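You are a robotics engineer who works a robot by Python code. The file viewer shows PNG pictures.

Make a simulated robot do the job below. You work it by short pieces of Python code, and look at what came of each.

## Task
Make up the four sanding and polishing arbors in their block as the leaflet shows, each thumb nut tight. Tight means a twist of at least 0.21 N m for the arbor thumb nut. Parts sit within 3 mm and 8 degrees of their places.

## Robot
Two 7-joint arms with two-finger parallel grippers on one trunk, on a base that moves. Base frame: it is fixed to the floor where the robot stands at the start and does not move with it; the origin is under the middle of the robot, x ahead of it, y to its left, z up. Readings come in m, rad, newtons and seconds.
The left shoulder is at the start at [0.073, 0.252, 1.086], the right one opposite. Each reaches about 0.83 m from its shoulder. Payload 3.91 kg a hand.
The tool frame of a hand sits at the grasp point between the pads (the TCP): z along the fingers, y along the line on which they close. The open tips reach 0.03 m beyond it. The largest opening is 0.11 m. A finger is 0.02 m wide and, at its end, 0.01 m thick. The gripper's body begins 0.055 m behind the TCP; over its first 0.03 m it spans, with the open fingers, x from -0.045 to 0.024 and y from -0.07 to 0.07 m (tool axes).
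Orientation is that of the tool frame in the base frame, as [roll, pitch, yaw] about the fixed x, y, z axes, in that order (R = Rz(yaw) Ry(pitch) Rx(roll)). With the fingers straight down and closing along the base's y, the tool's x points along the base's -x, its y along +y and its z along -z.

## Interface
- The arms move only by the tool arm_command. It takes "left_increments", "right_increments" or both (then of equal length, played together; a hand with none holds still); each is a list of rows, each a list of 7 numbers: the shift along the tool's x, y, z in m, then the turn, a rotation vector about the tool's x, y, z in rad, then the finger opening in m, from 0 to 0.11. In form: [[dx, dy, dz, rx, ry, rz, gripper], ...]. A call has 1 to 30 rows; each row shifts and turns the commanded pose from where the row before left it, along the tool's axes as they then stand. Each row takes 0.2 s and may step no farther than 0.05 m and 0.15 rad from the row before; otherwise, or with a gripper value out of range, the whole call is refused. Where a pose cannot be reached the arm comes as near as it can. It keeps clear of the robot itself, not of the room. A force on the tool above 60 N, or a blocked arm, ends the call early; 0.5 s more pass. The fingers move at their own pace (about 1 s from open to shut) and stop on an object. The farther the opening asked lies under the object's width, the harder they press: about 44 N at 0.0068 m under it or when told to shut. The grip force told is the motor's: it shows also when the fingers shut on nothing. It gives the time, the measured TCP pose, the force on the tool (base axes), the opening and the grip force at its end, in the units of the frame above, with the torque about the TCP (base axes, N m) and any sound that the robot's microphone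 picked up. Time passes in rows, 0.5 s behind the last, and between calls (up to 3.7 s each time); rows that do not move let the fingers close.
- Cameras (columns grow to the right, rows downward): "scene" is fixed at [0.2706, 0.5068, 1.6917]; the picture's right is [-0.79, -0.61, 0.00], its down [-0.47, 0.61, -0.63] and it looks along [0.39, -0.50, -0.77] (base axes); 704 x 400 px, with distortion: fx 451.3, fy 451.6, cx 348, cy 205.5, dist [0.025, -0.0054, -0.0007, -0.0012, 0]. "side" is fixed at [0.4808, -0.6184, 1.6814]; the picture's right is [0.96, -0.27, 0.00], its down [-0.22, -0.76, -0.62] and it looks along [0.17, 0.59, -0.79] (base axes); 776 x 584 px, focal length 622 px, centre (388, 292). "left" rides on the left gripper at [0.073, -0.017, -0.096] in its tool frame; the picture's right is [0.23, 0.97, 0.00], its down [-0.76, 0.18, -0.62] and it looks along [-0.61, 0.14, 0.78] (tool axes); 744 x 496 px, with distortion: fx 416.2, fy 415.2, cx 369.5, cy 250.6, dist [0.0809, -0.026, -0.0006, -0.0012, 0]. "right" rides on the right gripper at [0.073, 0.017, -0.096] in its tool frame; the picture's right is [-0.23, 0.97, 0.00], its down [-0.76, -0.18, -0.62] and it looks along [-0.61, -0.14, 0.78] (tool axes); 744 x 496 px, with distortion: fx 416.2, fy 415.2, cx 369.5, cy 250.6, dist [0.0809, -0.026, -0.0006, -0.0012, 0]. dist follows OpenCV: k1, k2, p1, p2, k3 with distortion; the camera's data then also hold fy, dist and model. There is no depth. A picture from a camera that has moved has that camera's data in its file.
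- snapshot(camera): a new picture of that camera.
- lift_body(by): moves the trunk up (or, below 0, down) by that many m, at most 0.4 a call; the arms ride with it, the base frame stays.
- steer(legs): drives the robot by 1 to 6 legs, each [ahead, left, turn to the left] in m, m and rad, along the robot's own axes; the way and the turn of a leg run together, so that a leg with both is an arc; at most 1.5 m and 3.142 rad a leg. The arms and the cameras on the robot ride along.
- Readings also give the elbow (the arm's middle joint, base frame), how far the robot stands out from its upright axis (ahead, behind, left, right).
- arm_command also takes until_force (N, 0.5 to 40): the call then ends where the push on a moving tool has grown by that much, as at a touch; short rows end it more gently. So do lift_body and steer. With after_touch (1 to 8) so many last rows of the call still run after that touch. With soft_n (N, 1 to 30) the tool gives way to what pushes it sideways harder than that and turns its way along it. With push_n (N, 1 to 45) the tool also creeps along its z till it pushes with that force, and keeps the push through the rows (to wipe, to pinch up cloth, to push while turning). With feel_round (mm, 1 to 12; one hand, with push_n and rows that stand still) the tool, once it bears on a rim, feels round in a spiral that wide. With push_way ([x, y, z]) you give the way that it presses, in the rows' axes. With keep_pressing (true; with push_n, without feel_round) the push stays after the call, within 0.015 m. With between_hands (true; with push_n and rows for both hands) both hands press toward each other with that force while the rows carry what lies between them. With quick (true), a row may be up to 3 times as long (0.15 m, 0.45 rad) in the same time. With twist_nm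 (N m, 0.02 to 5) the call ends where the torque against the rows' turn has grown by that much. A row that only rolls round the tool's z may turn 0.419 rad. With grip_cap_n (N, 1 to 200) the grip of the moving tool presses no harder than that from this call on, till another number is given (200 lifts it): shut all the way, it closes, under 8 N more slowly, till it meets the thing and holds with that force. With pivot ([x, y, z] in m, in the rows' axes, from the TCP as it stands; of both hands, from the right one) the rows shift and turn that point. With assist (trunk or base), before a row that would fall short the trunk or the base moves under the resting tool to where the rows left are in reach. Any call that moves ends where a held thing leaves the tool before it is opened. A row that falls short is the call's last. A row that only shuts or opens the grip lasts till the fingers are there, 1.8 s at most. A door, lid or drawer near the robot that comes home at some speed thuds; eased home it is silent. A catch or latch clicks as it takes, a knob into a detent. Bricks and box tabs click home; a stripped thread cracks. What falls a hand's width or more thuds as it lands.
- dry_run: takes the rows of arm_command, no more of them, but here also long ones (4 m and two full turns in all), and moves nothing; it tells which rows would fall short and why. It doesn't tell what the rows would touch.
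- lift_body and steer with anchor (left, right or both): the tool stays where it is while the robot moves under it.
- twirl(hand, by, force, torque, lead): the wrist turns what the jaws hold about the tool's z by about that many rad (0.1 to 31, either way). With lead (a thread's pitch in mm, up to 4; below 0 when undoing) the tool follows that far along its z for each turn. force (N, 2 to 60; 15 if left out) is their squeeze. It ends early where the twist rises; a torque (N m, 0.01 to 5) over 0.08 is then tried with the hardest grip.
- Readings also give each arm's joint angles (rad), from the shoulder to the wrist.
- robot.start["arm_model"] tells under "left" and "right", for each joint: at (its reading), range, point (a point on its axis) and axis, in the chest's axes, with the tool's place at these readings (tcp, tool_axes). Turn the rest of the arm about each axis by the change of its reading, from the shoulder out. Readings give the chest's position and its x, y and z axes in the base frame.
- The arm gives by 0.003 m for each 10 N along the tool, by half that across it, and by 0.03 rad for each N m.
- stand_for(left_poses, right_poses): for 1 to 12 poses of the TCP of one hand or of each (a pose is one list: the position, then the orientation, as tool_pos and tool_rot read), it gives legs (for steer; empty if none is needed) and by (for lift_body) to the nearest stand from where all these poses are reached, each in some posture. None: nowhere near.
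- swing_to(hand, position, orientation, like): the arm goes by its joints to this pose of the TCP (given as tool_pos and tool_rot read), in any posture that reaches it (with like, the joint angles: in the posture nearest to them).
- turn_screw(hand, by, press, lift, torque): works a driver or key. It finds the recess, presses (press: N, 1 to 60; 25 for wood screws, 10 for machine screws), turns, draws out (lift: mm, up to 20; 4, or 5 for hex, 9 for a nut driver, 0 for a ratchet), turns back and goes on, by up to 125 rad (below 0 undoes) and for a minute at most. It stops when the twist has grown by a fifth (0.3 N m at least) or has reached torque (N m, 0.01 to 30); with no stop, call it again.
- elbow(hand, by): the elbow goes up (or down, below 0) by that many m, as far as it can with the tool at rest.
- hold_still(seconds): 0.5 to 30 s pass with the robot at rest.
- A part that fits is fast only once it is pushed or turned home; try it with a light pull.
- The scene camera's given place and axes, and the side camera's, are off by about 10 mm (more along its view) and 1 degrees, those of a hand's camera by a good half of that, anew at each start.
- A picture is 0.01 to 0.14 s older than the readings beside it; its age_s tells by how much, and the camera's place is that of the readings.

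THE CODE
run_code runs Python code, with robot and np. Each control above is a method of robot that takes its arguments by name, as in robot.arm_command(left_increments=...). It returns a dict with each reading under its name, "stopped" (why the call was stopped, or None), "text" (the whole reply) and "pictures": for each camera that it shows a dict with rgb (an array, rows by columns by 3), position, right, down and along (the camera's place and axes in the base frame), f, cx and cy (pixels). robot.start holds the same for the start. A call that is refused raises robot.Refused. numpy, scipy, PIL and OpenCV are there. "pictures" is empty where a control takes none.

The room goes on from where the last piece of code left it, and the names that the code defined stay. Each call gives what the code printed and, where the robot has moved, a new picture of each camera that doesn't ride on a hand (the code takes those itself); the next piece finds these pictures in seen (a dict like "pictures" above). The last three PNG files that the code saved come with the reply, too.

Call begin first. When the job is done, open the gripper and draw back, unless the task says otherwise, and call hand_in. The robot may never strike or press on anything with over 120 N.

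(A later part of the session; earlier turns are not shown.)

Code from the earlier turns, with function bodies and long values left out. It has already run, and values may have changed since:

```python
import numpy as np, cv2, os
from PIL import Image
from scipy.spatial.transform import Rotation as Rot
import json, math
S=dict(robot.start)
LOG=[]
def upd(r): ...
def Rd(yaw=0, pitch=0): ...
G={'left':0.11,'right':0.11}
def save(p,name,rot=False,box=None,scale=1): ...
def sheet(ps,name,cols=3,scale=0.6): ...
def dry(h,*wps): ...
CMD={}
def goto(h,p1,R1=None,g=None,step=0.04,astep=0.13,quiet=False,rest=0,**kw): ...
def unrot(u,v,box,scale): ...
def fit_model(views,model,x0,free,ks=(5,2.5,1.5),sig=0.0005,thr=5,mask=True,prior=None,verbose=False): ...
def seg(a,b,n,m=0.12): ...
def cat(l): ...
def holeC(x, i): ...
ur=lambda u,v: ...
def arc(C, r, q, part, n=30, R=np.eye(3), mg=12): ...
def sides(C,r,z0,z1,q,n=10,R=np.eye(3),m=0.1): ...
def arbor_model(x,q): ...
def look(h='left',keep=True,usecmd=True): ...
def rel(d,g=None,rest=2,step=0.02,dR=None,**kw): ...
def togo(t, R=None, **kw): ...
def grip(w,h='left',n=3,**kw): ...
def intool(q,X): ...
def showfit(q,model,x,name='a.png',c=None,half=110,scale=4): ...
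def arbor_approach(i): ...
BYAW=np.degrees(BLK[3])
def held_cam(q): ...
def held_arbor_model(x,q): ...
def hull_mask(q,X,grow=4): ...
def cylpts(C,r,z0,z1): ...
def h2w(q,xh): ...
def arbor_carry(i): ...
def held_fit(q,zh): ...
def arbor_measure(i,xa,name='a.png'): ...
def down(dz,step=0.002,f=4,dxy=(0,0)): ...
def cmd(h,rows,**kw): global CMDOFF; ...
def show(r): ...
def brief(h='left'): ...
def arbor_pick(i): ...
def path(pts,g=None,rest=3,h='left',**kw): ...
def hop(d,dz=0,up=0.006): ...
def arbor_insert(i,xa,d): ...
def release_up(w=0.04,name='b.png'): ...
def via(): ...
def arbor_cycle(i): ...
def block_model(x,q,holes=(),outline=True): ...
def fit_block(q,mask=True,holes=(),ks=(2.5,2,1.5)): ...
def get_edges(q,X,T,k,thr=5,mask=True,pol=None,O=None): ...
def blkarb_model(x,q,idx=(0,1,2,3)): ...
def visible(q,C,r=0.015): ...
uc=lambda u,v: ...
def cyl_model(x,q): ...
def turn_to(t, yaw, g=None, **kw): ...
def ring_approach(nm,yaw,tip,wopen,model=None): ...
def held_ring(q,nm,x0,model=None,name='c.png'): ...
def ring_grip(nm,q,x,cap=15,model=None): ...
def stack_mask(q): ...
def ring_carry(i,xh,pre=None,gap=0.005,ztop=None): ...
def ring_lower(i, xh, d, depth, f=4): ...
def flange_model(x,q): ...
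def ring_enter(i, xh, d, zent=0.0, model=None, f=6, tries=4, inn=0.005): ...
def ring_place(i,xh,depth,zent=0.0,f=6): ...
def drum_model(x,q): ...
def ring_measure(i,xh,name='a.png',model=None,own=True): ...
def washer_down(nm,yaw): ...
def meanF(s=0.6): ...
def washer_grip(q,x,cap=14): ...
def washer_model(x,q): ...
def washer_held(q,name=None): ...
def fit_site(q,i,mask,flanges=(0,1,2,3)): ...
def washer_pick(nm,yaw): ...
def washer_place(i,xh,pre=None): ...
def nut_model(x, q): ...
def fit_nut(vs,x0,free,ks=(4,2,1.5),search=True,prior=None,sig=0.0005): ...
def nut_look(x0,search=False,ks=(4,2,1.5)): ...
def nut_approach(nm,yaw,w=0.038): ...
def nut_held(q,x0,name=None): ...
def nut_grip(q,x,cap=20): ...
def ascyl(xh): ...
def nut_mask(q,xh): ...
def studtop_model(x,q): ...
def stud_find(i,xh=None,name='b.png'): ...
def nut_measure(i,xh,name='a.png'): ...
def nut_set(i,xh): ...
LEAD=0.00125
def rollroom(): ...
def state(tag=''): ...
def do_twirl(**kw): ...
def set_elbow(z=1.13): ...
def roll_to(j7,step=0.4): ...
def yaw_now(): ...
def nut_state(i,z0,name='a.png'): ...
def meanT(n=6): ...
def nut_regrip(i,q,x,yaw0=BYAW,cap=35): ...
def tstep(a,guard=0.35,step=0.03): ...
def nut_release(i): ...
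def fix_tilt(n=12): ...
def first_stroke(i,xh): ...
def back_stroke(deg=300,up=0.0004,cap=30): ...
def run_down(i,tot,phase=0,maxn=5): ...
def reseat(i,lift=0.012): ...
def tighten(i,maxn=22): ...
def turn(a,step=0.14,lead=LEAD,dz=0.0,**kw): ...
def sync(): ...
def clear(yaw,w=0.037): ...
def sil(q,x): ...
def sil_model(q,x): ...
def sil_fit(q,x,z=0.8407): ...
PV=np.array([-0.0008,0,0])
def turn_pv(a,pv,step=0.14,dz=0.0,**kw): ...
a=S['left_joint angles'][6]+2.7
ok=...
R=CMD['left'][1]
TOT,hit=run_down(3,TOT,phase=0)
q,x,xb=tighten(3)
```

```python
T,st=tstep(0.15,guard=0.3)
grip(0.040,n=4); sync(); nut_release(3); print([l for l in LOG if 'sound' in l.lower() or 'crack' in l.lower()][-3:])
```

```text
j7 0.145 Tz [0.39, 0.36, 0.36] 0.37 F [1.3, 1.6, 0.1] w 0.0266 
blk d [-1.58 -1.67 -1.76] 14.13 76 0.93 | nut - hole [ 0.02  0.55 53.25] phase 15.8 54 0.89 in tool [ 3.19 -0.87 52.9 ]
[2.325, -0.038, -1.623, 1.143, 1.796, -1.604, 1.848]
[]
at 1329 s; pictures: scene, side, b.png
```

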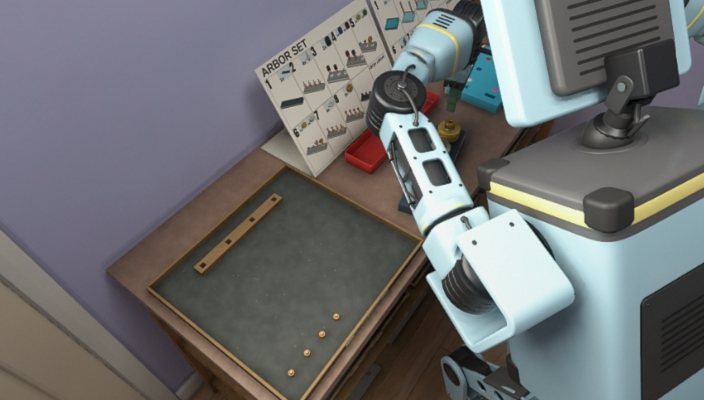

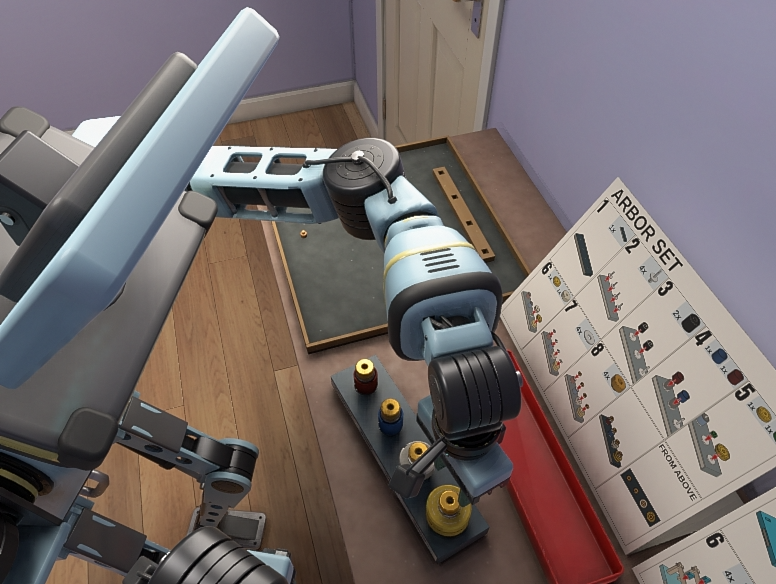

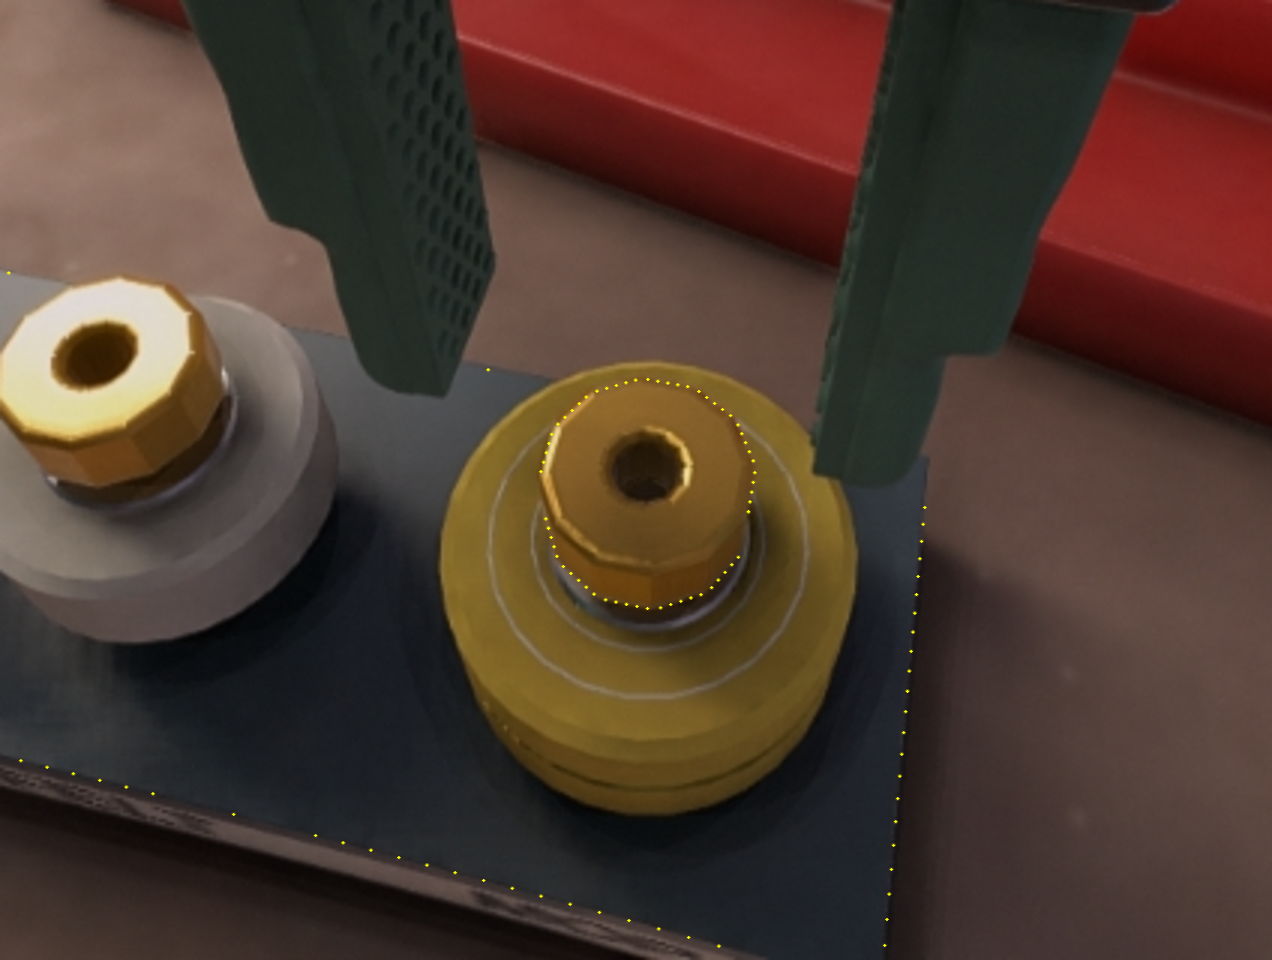

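```python
togo([0.60,-0.26,1.02],Rd(BYAW),g=0.08,rest=3); q=look(); save(q,'a.png',rot=True,box=(0,0,744,496),scale=1.8)
via(); togo([0.60,0.15,1.03],rest=2)
qr=robot.snapshot(camera='right')['pictures']['right']; Image.fromarray(qr['rgb'][::-1,::-1]).resize((1339,893),Image.LANCZOS).save('b.png')
qs=robot.snapshot(camera='side')['pictures']['side']; Image.fromarray(qs['rgb']).crop((320,170,776,584)).resize((1368,1242),Image.LANCZOS).save('c.png')
print(S['right_tool_pos'],S['right_tool_rot'],CMD['right'])
```

```text
l pos [ 0.6015 -0.2582  1.0194] rot [-0.2 -0.  14.2] F [0.5, -0.6, 0.1] T [0.0, -0.02, -0.04] w 0.0796 gf 0.0 stop 
l pos [0.6011 0.1496 1.0275] rot [-0.1 -0.  14.1] F [0.7, 0.3, -0.6] T [-0.02, 0.02, 0.0] w 0.0796 gf 0.0 stop 
[0.407, -0.4918, 1.0485] [3.138, -0.001, 2.717] (array([ 0.4071, -0.4902,  1.0499]), array([[-0.9112,  0.412 ,  0.0006],
       [ 0.4119,  0.9112,  0.0037],
       [ 0.001 ,  0.0036, -1.    ]]))
at 1334 s; pictures: scene, side, a.png, b.png, c.png
```

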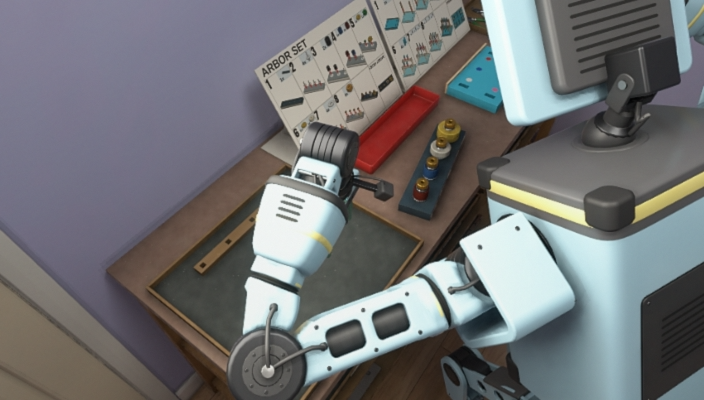

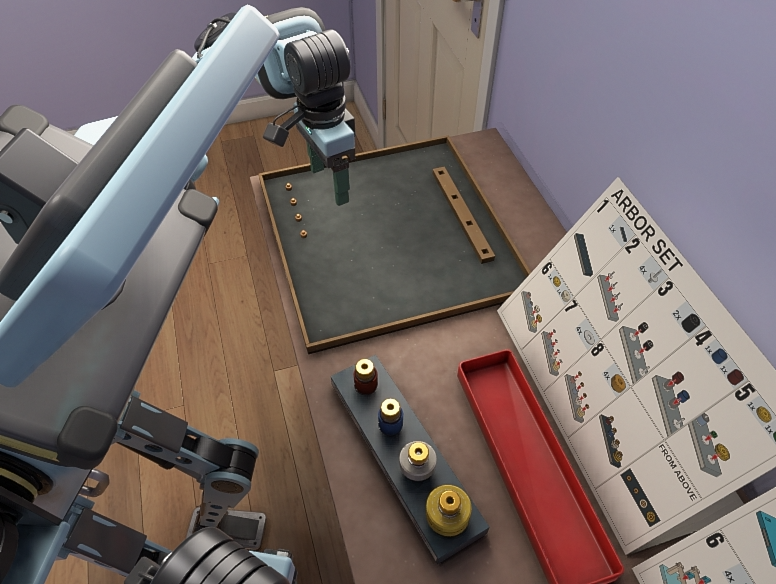

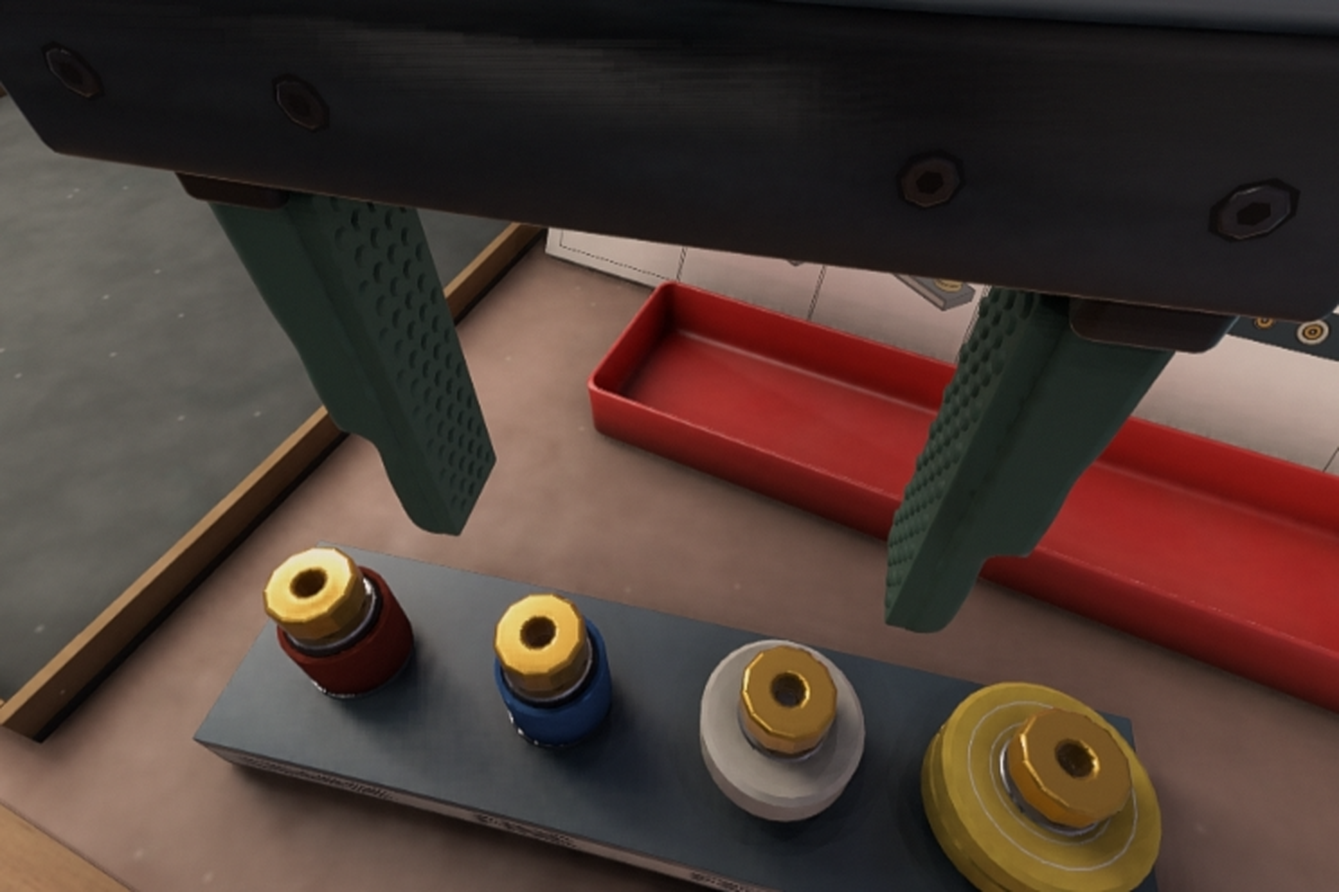

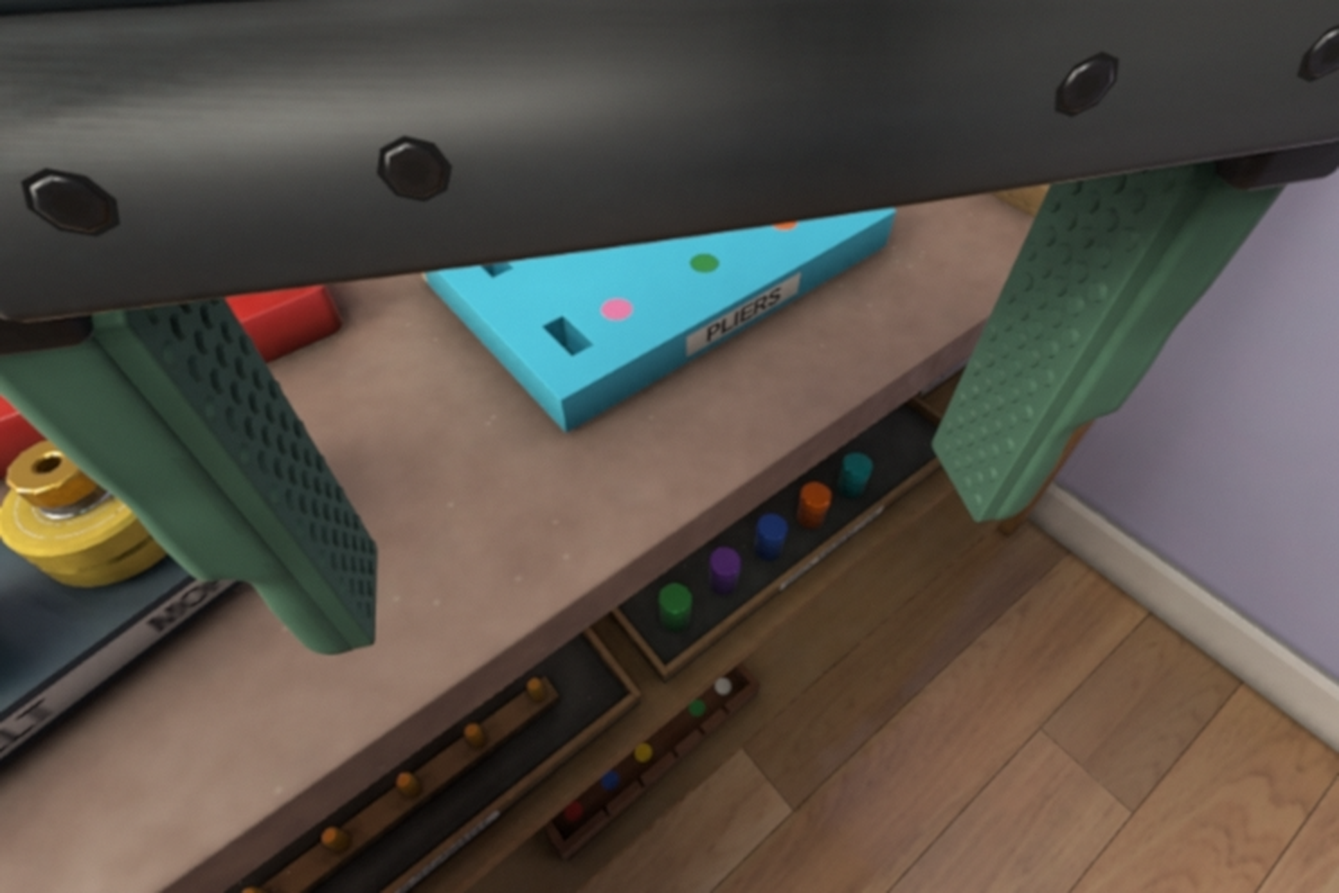

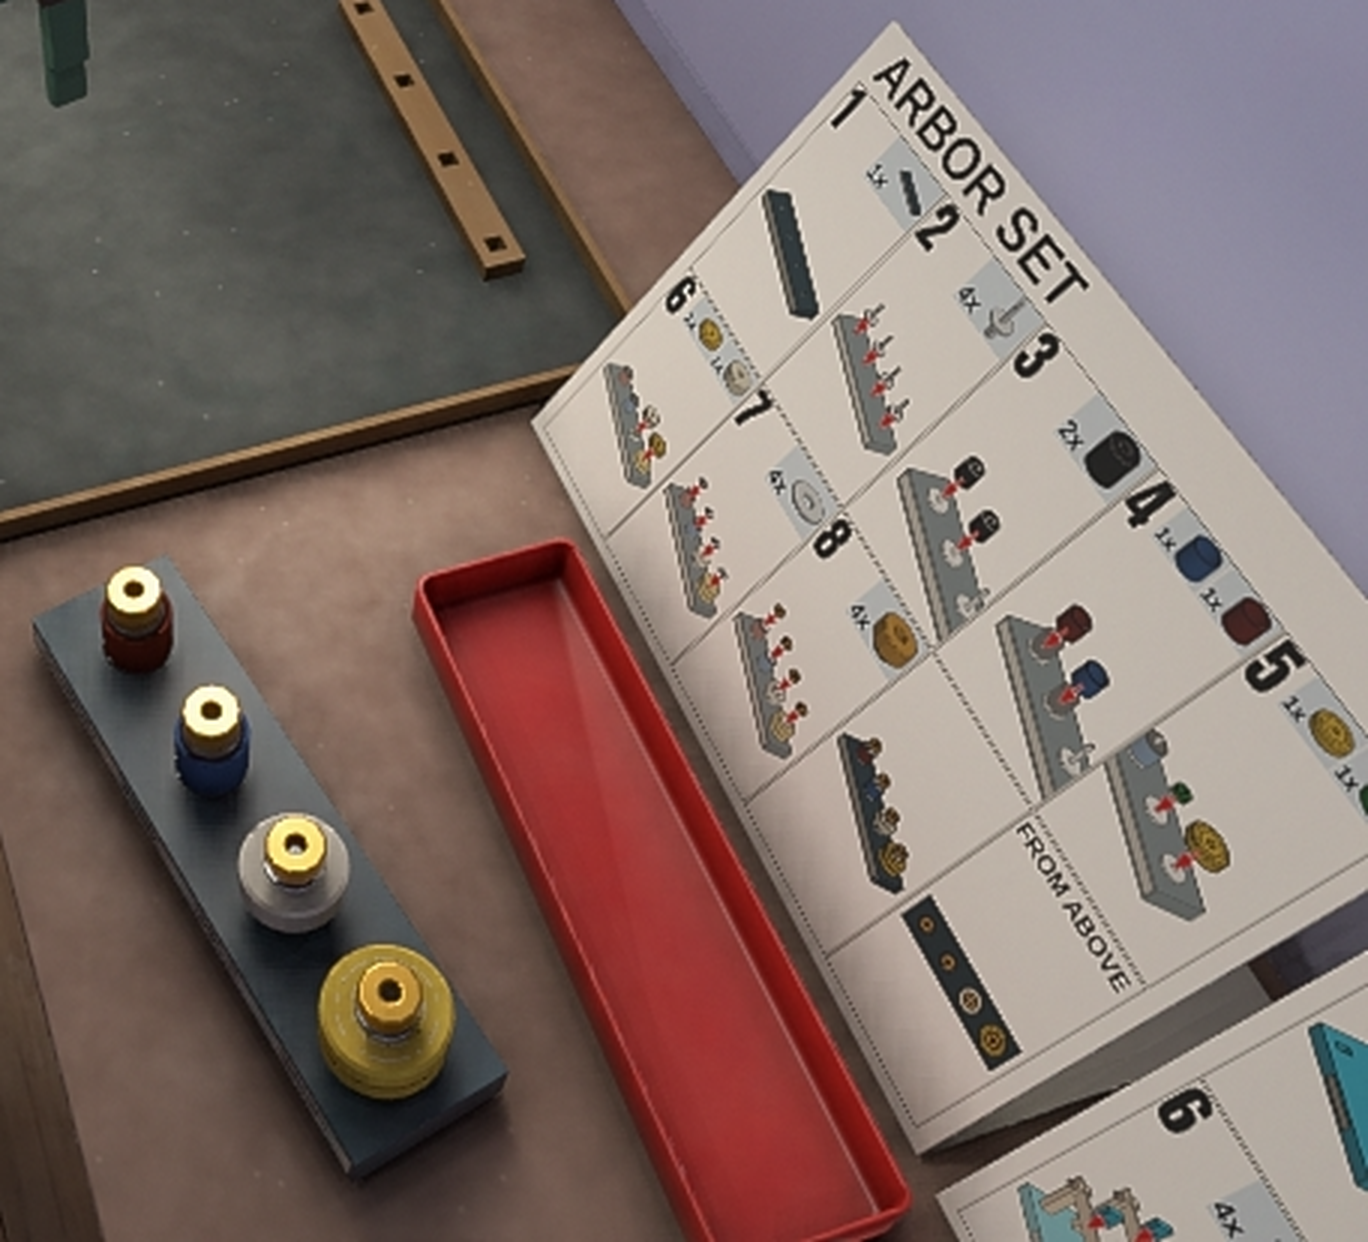

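```python
for t,yaw,p in [([0.47,-0.36,0.95],30,25),([0.47,-0.38,0.95],35,30),([0.46,-0.33,0.94],20,25),([0.47,-0.42,0.95],45,30)]:
    print(t,yaw,p,dry('right',(t,Rd(yaw,p)))[:250])
```

```text
[0.47, -0.36, 0.95] 30 25 every row is in reach
[0.47, -0.38, 0.95] 35 30 every row is in reach
[0.46, -0.33, 0.94] 20 25 right hand would fall short: row 3 (row 3: joint 4 at its end (1 is at the shoulder); short by 0.031 m and 0.14 rad; the last pose is in reach with the trunk moved by 0.05 m; with assist the robot looks for a place from which the rows are in reach)
[0.47, -0.42, 0.95] 45 30 right hand would fall short: row 5 (row 5: joint 7 at its end (1 is at the shoulder); short by 0.013 m and 0.14 rad; another posture of the arm reaches the last pose; with assist the robot looks for a place from which the rows are in reach)
at 1334 s; pictures: scene, side
```

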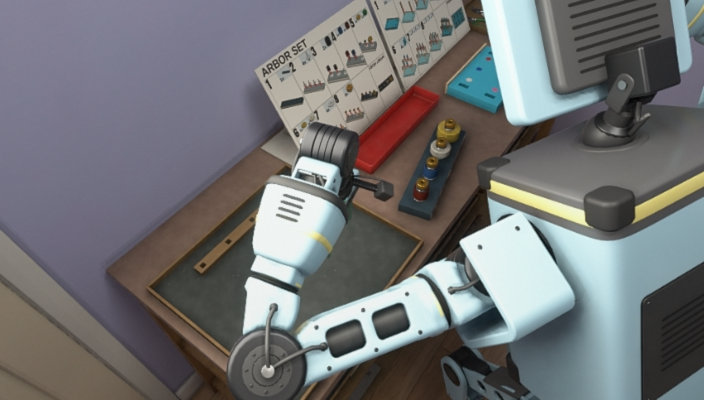

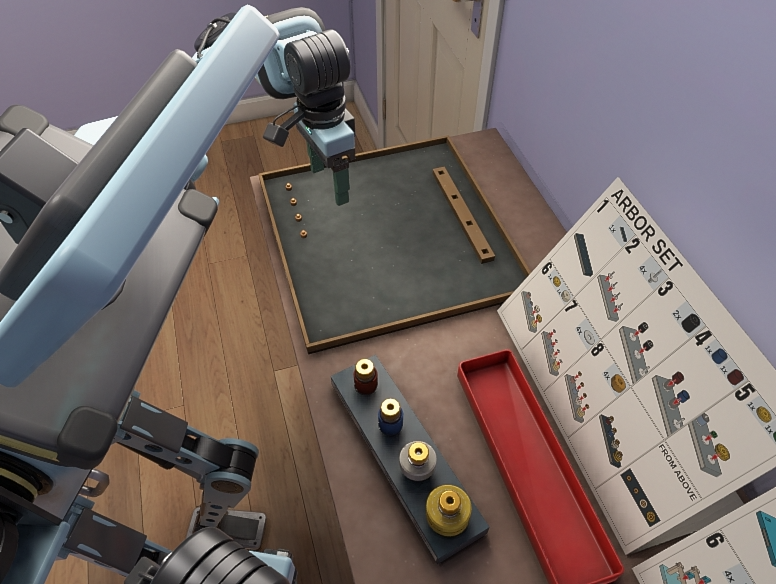

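```python
RP=CMD['right']
r=goto('right',[0.47,-0.38,0.95],Rd(35,30),step=0.025,astep=0.09,rest=3)
qr=robot.snapshot(camera='right')['pictures']['right']; im=Image.fromarray(qr['rgb'][::-1,::-1]); im.resize((1488,992),Image.LANCZOS).save('a.png')
im.crop((120,170,660,400)).resize((1620,690),Image.LANCZOS).save('b.png')
r=goto('right',RP[0],RP[1],step=0.025,astep=0.09,rest=2)
```

```text
r pos [ 0.4708 -0.3801  0.9489] rot [  9.3 -29.   34.2] F [-0.5, 1.1, 0.6] T [-0.01, 0.0, 0.02] w 0.1101 gf 0.0 stop 
r pos [ 0.4052 -0.4909  1.0504] rot [  0.3   0.1 -24. ] F [-0.5, 0.4, 0.2] T [-0.03, 0.0, 0.01] w 0.1101 gf 0.1 stop
at 1340 s; pictures: scene, side, a.png, b.png
```

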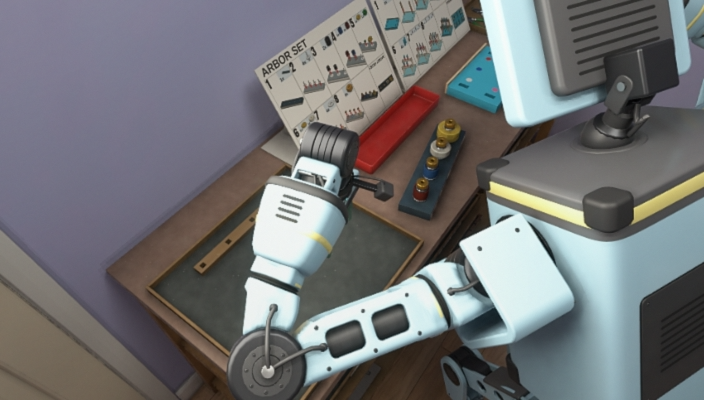

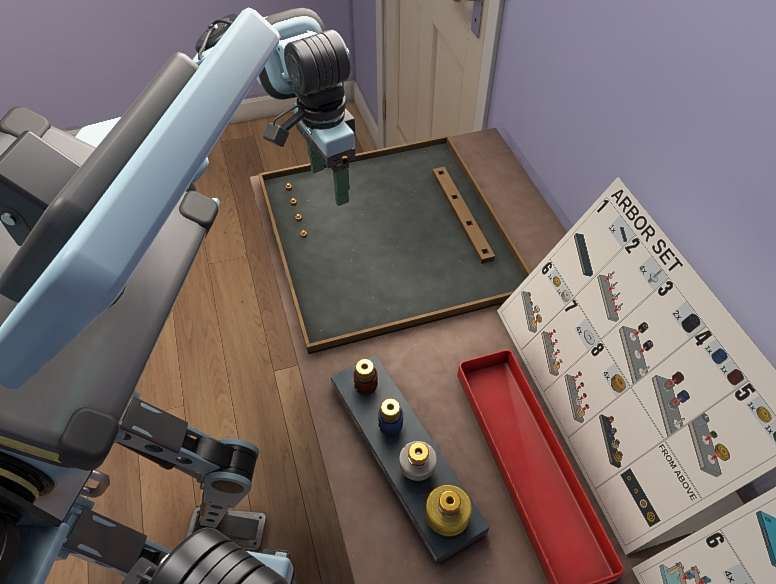

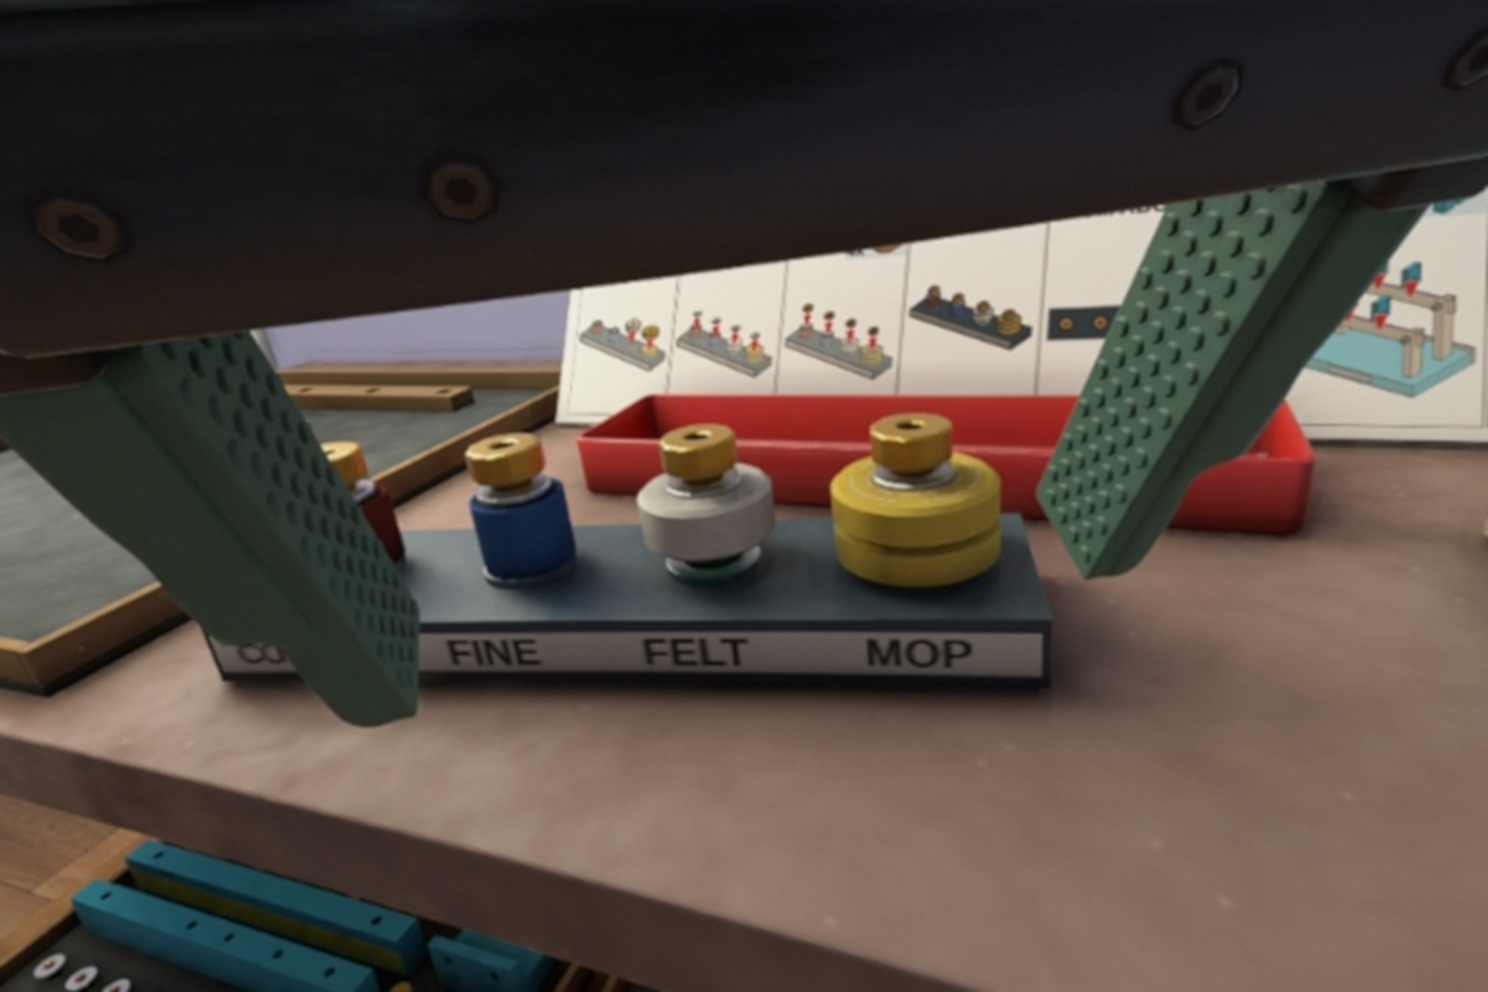

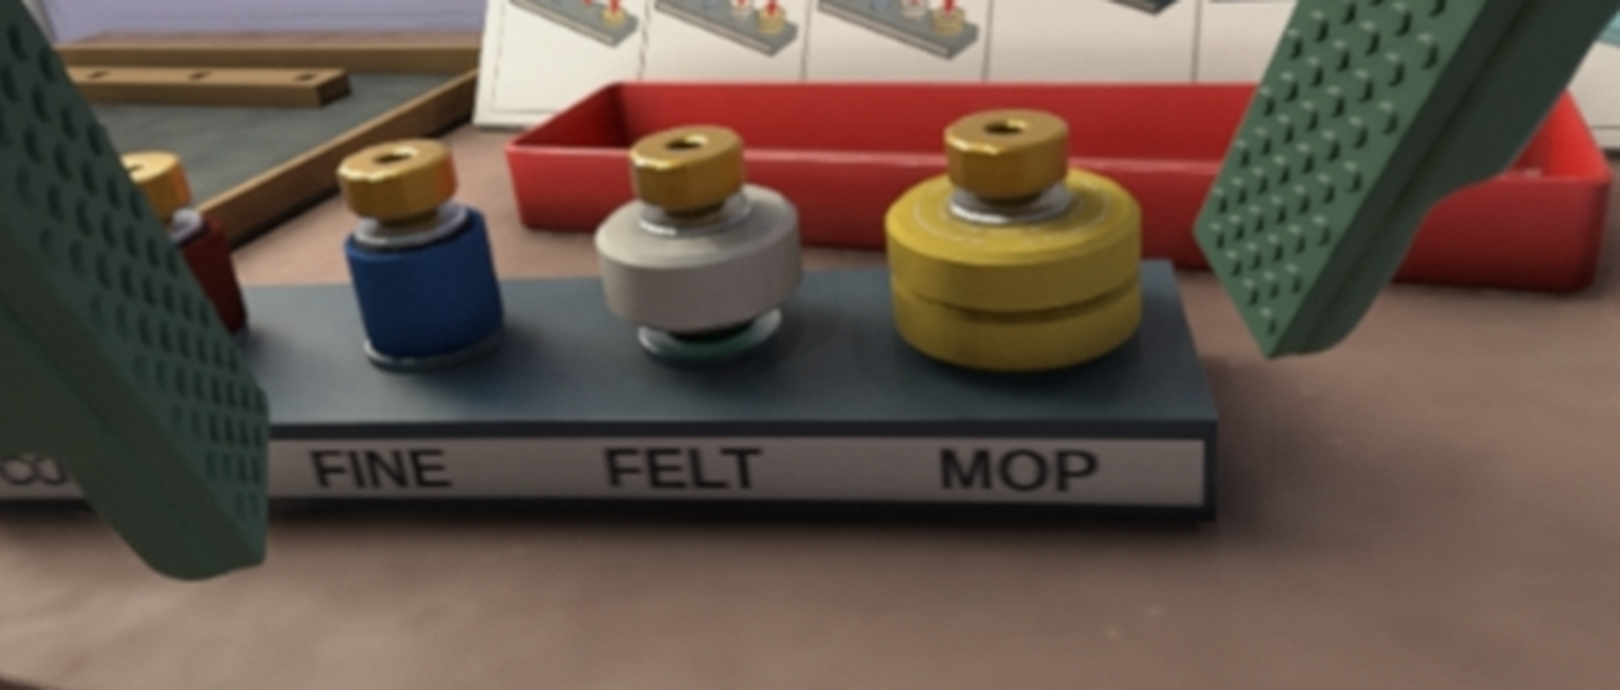

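```python
print(dry('left',([0.55,0.20,1.06],Rd(14)))[:100]); togo([0.55,0.20,1.06],g=0.11,rest=4); r=upd(robot.hold_still(seconds=2)); print(r['text'][:700])
```

```text
every row is in reach
l pos [0.5514 0.202  1.057 ] rot [-0.1  0.1 14.2] F [0.1, 0.3, -0.6] T [-0.03, 0.01, 0.0] w 0.1097 gf 0.1 stop 
time_s: 1343.8
left_tool_pos: [0.5515, 0.2019, 1.0569]
left_tool_rot: [-3.14, -0.002, -2.894]
left_wrist_force: [-0.7, 0.3, -0.3]
left_mean force: [0.25, 0.04, -0.12]
left_torque: [-0.03, -0.02, 0.01]
left_grip_width: 0.1097
left_finger_force: 0.0
left_joint angles: [2.175, 1.796, -0.918, 2.442, 2.152, -2.019, 1.443]
left_elbow: [0.4283, 0.4435, 1.098]
right_tool_pos: [0.4053, -0.4907, 1.0502]
right_tool_rot: [3.136, -0.002, 2.722]
right_wrist_force: [0.7, -0.4, 0.1]
right_mean force: [-0.02, -0.07, 0.02]
right_torque: [0.01, 0.0, 0.03]
right_grip_width: 0.1101
right_finger_force: 0.0
right_joint angles: [2.405, 1.11, -1.372, 2.197, -1.175, 1.855, -1.983]
right_elbow: [0.1706, -0.6679, 1.140
at 1344 s; pictures: scene, side
```

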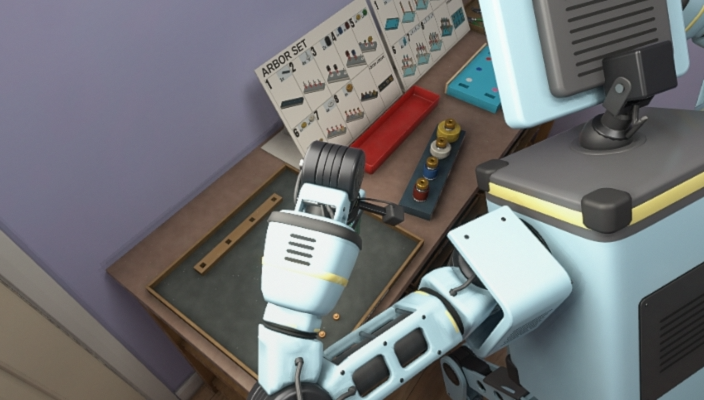

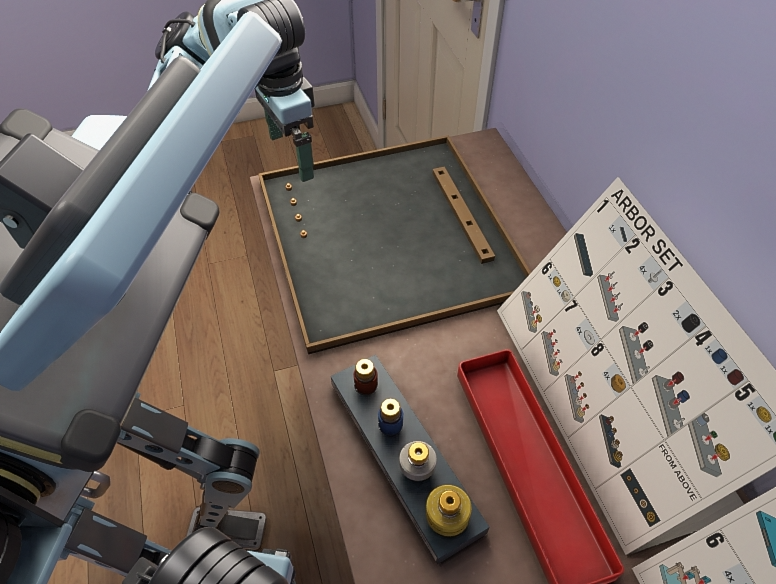

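Request:
hand_in()

```text
Handed in.
```

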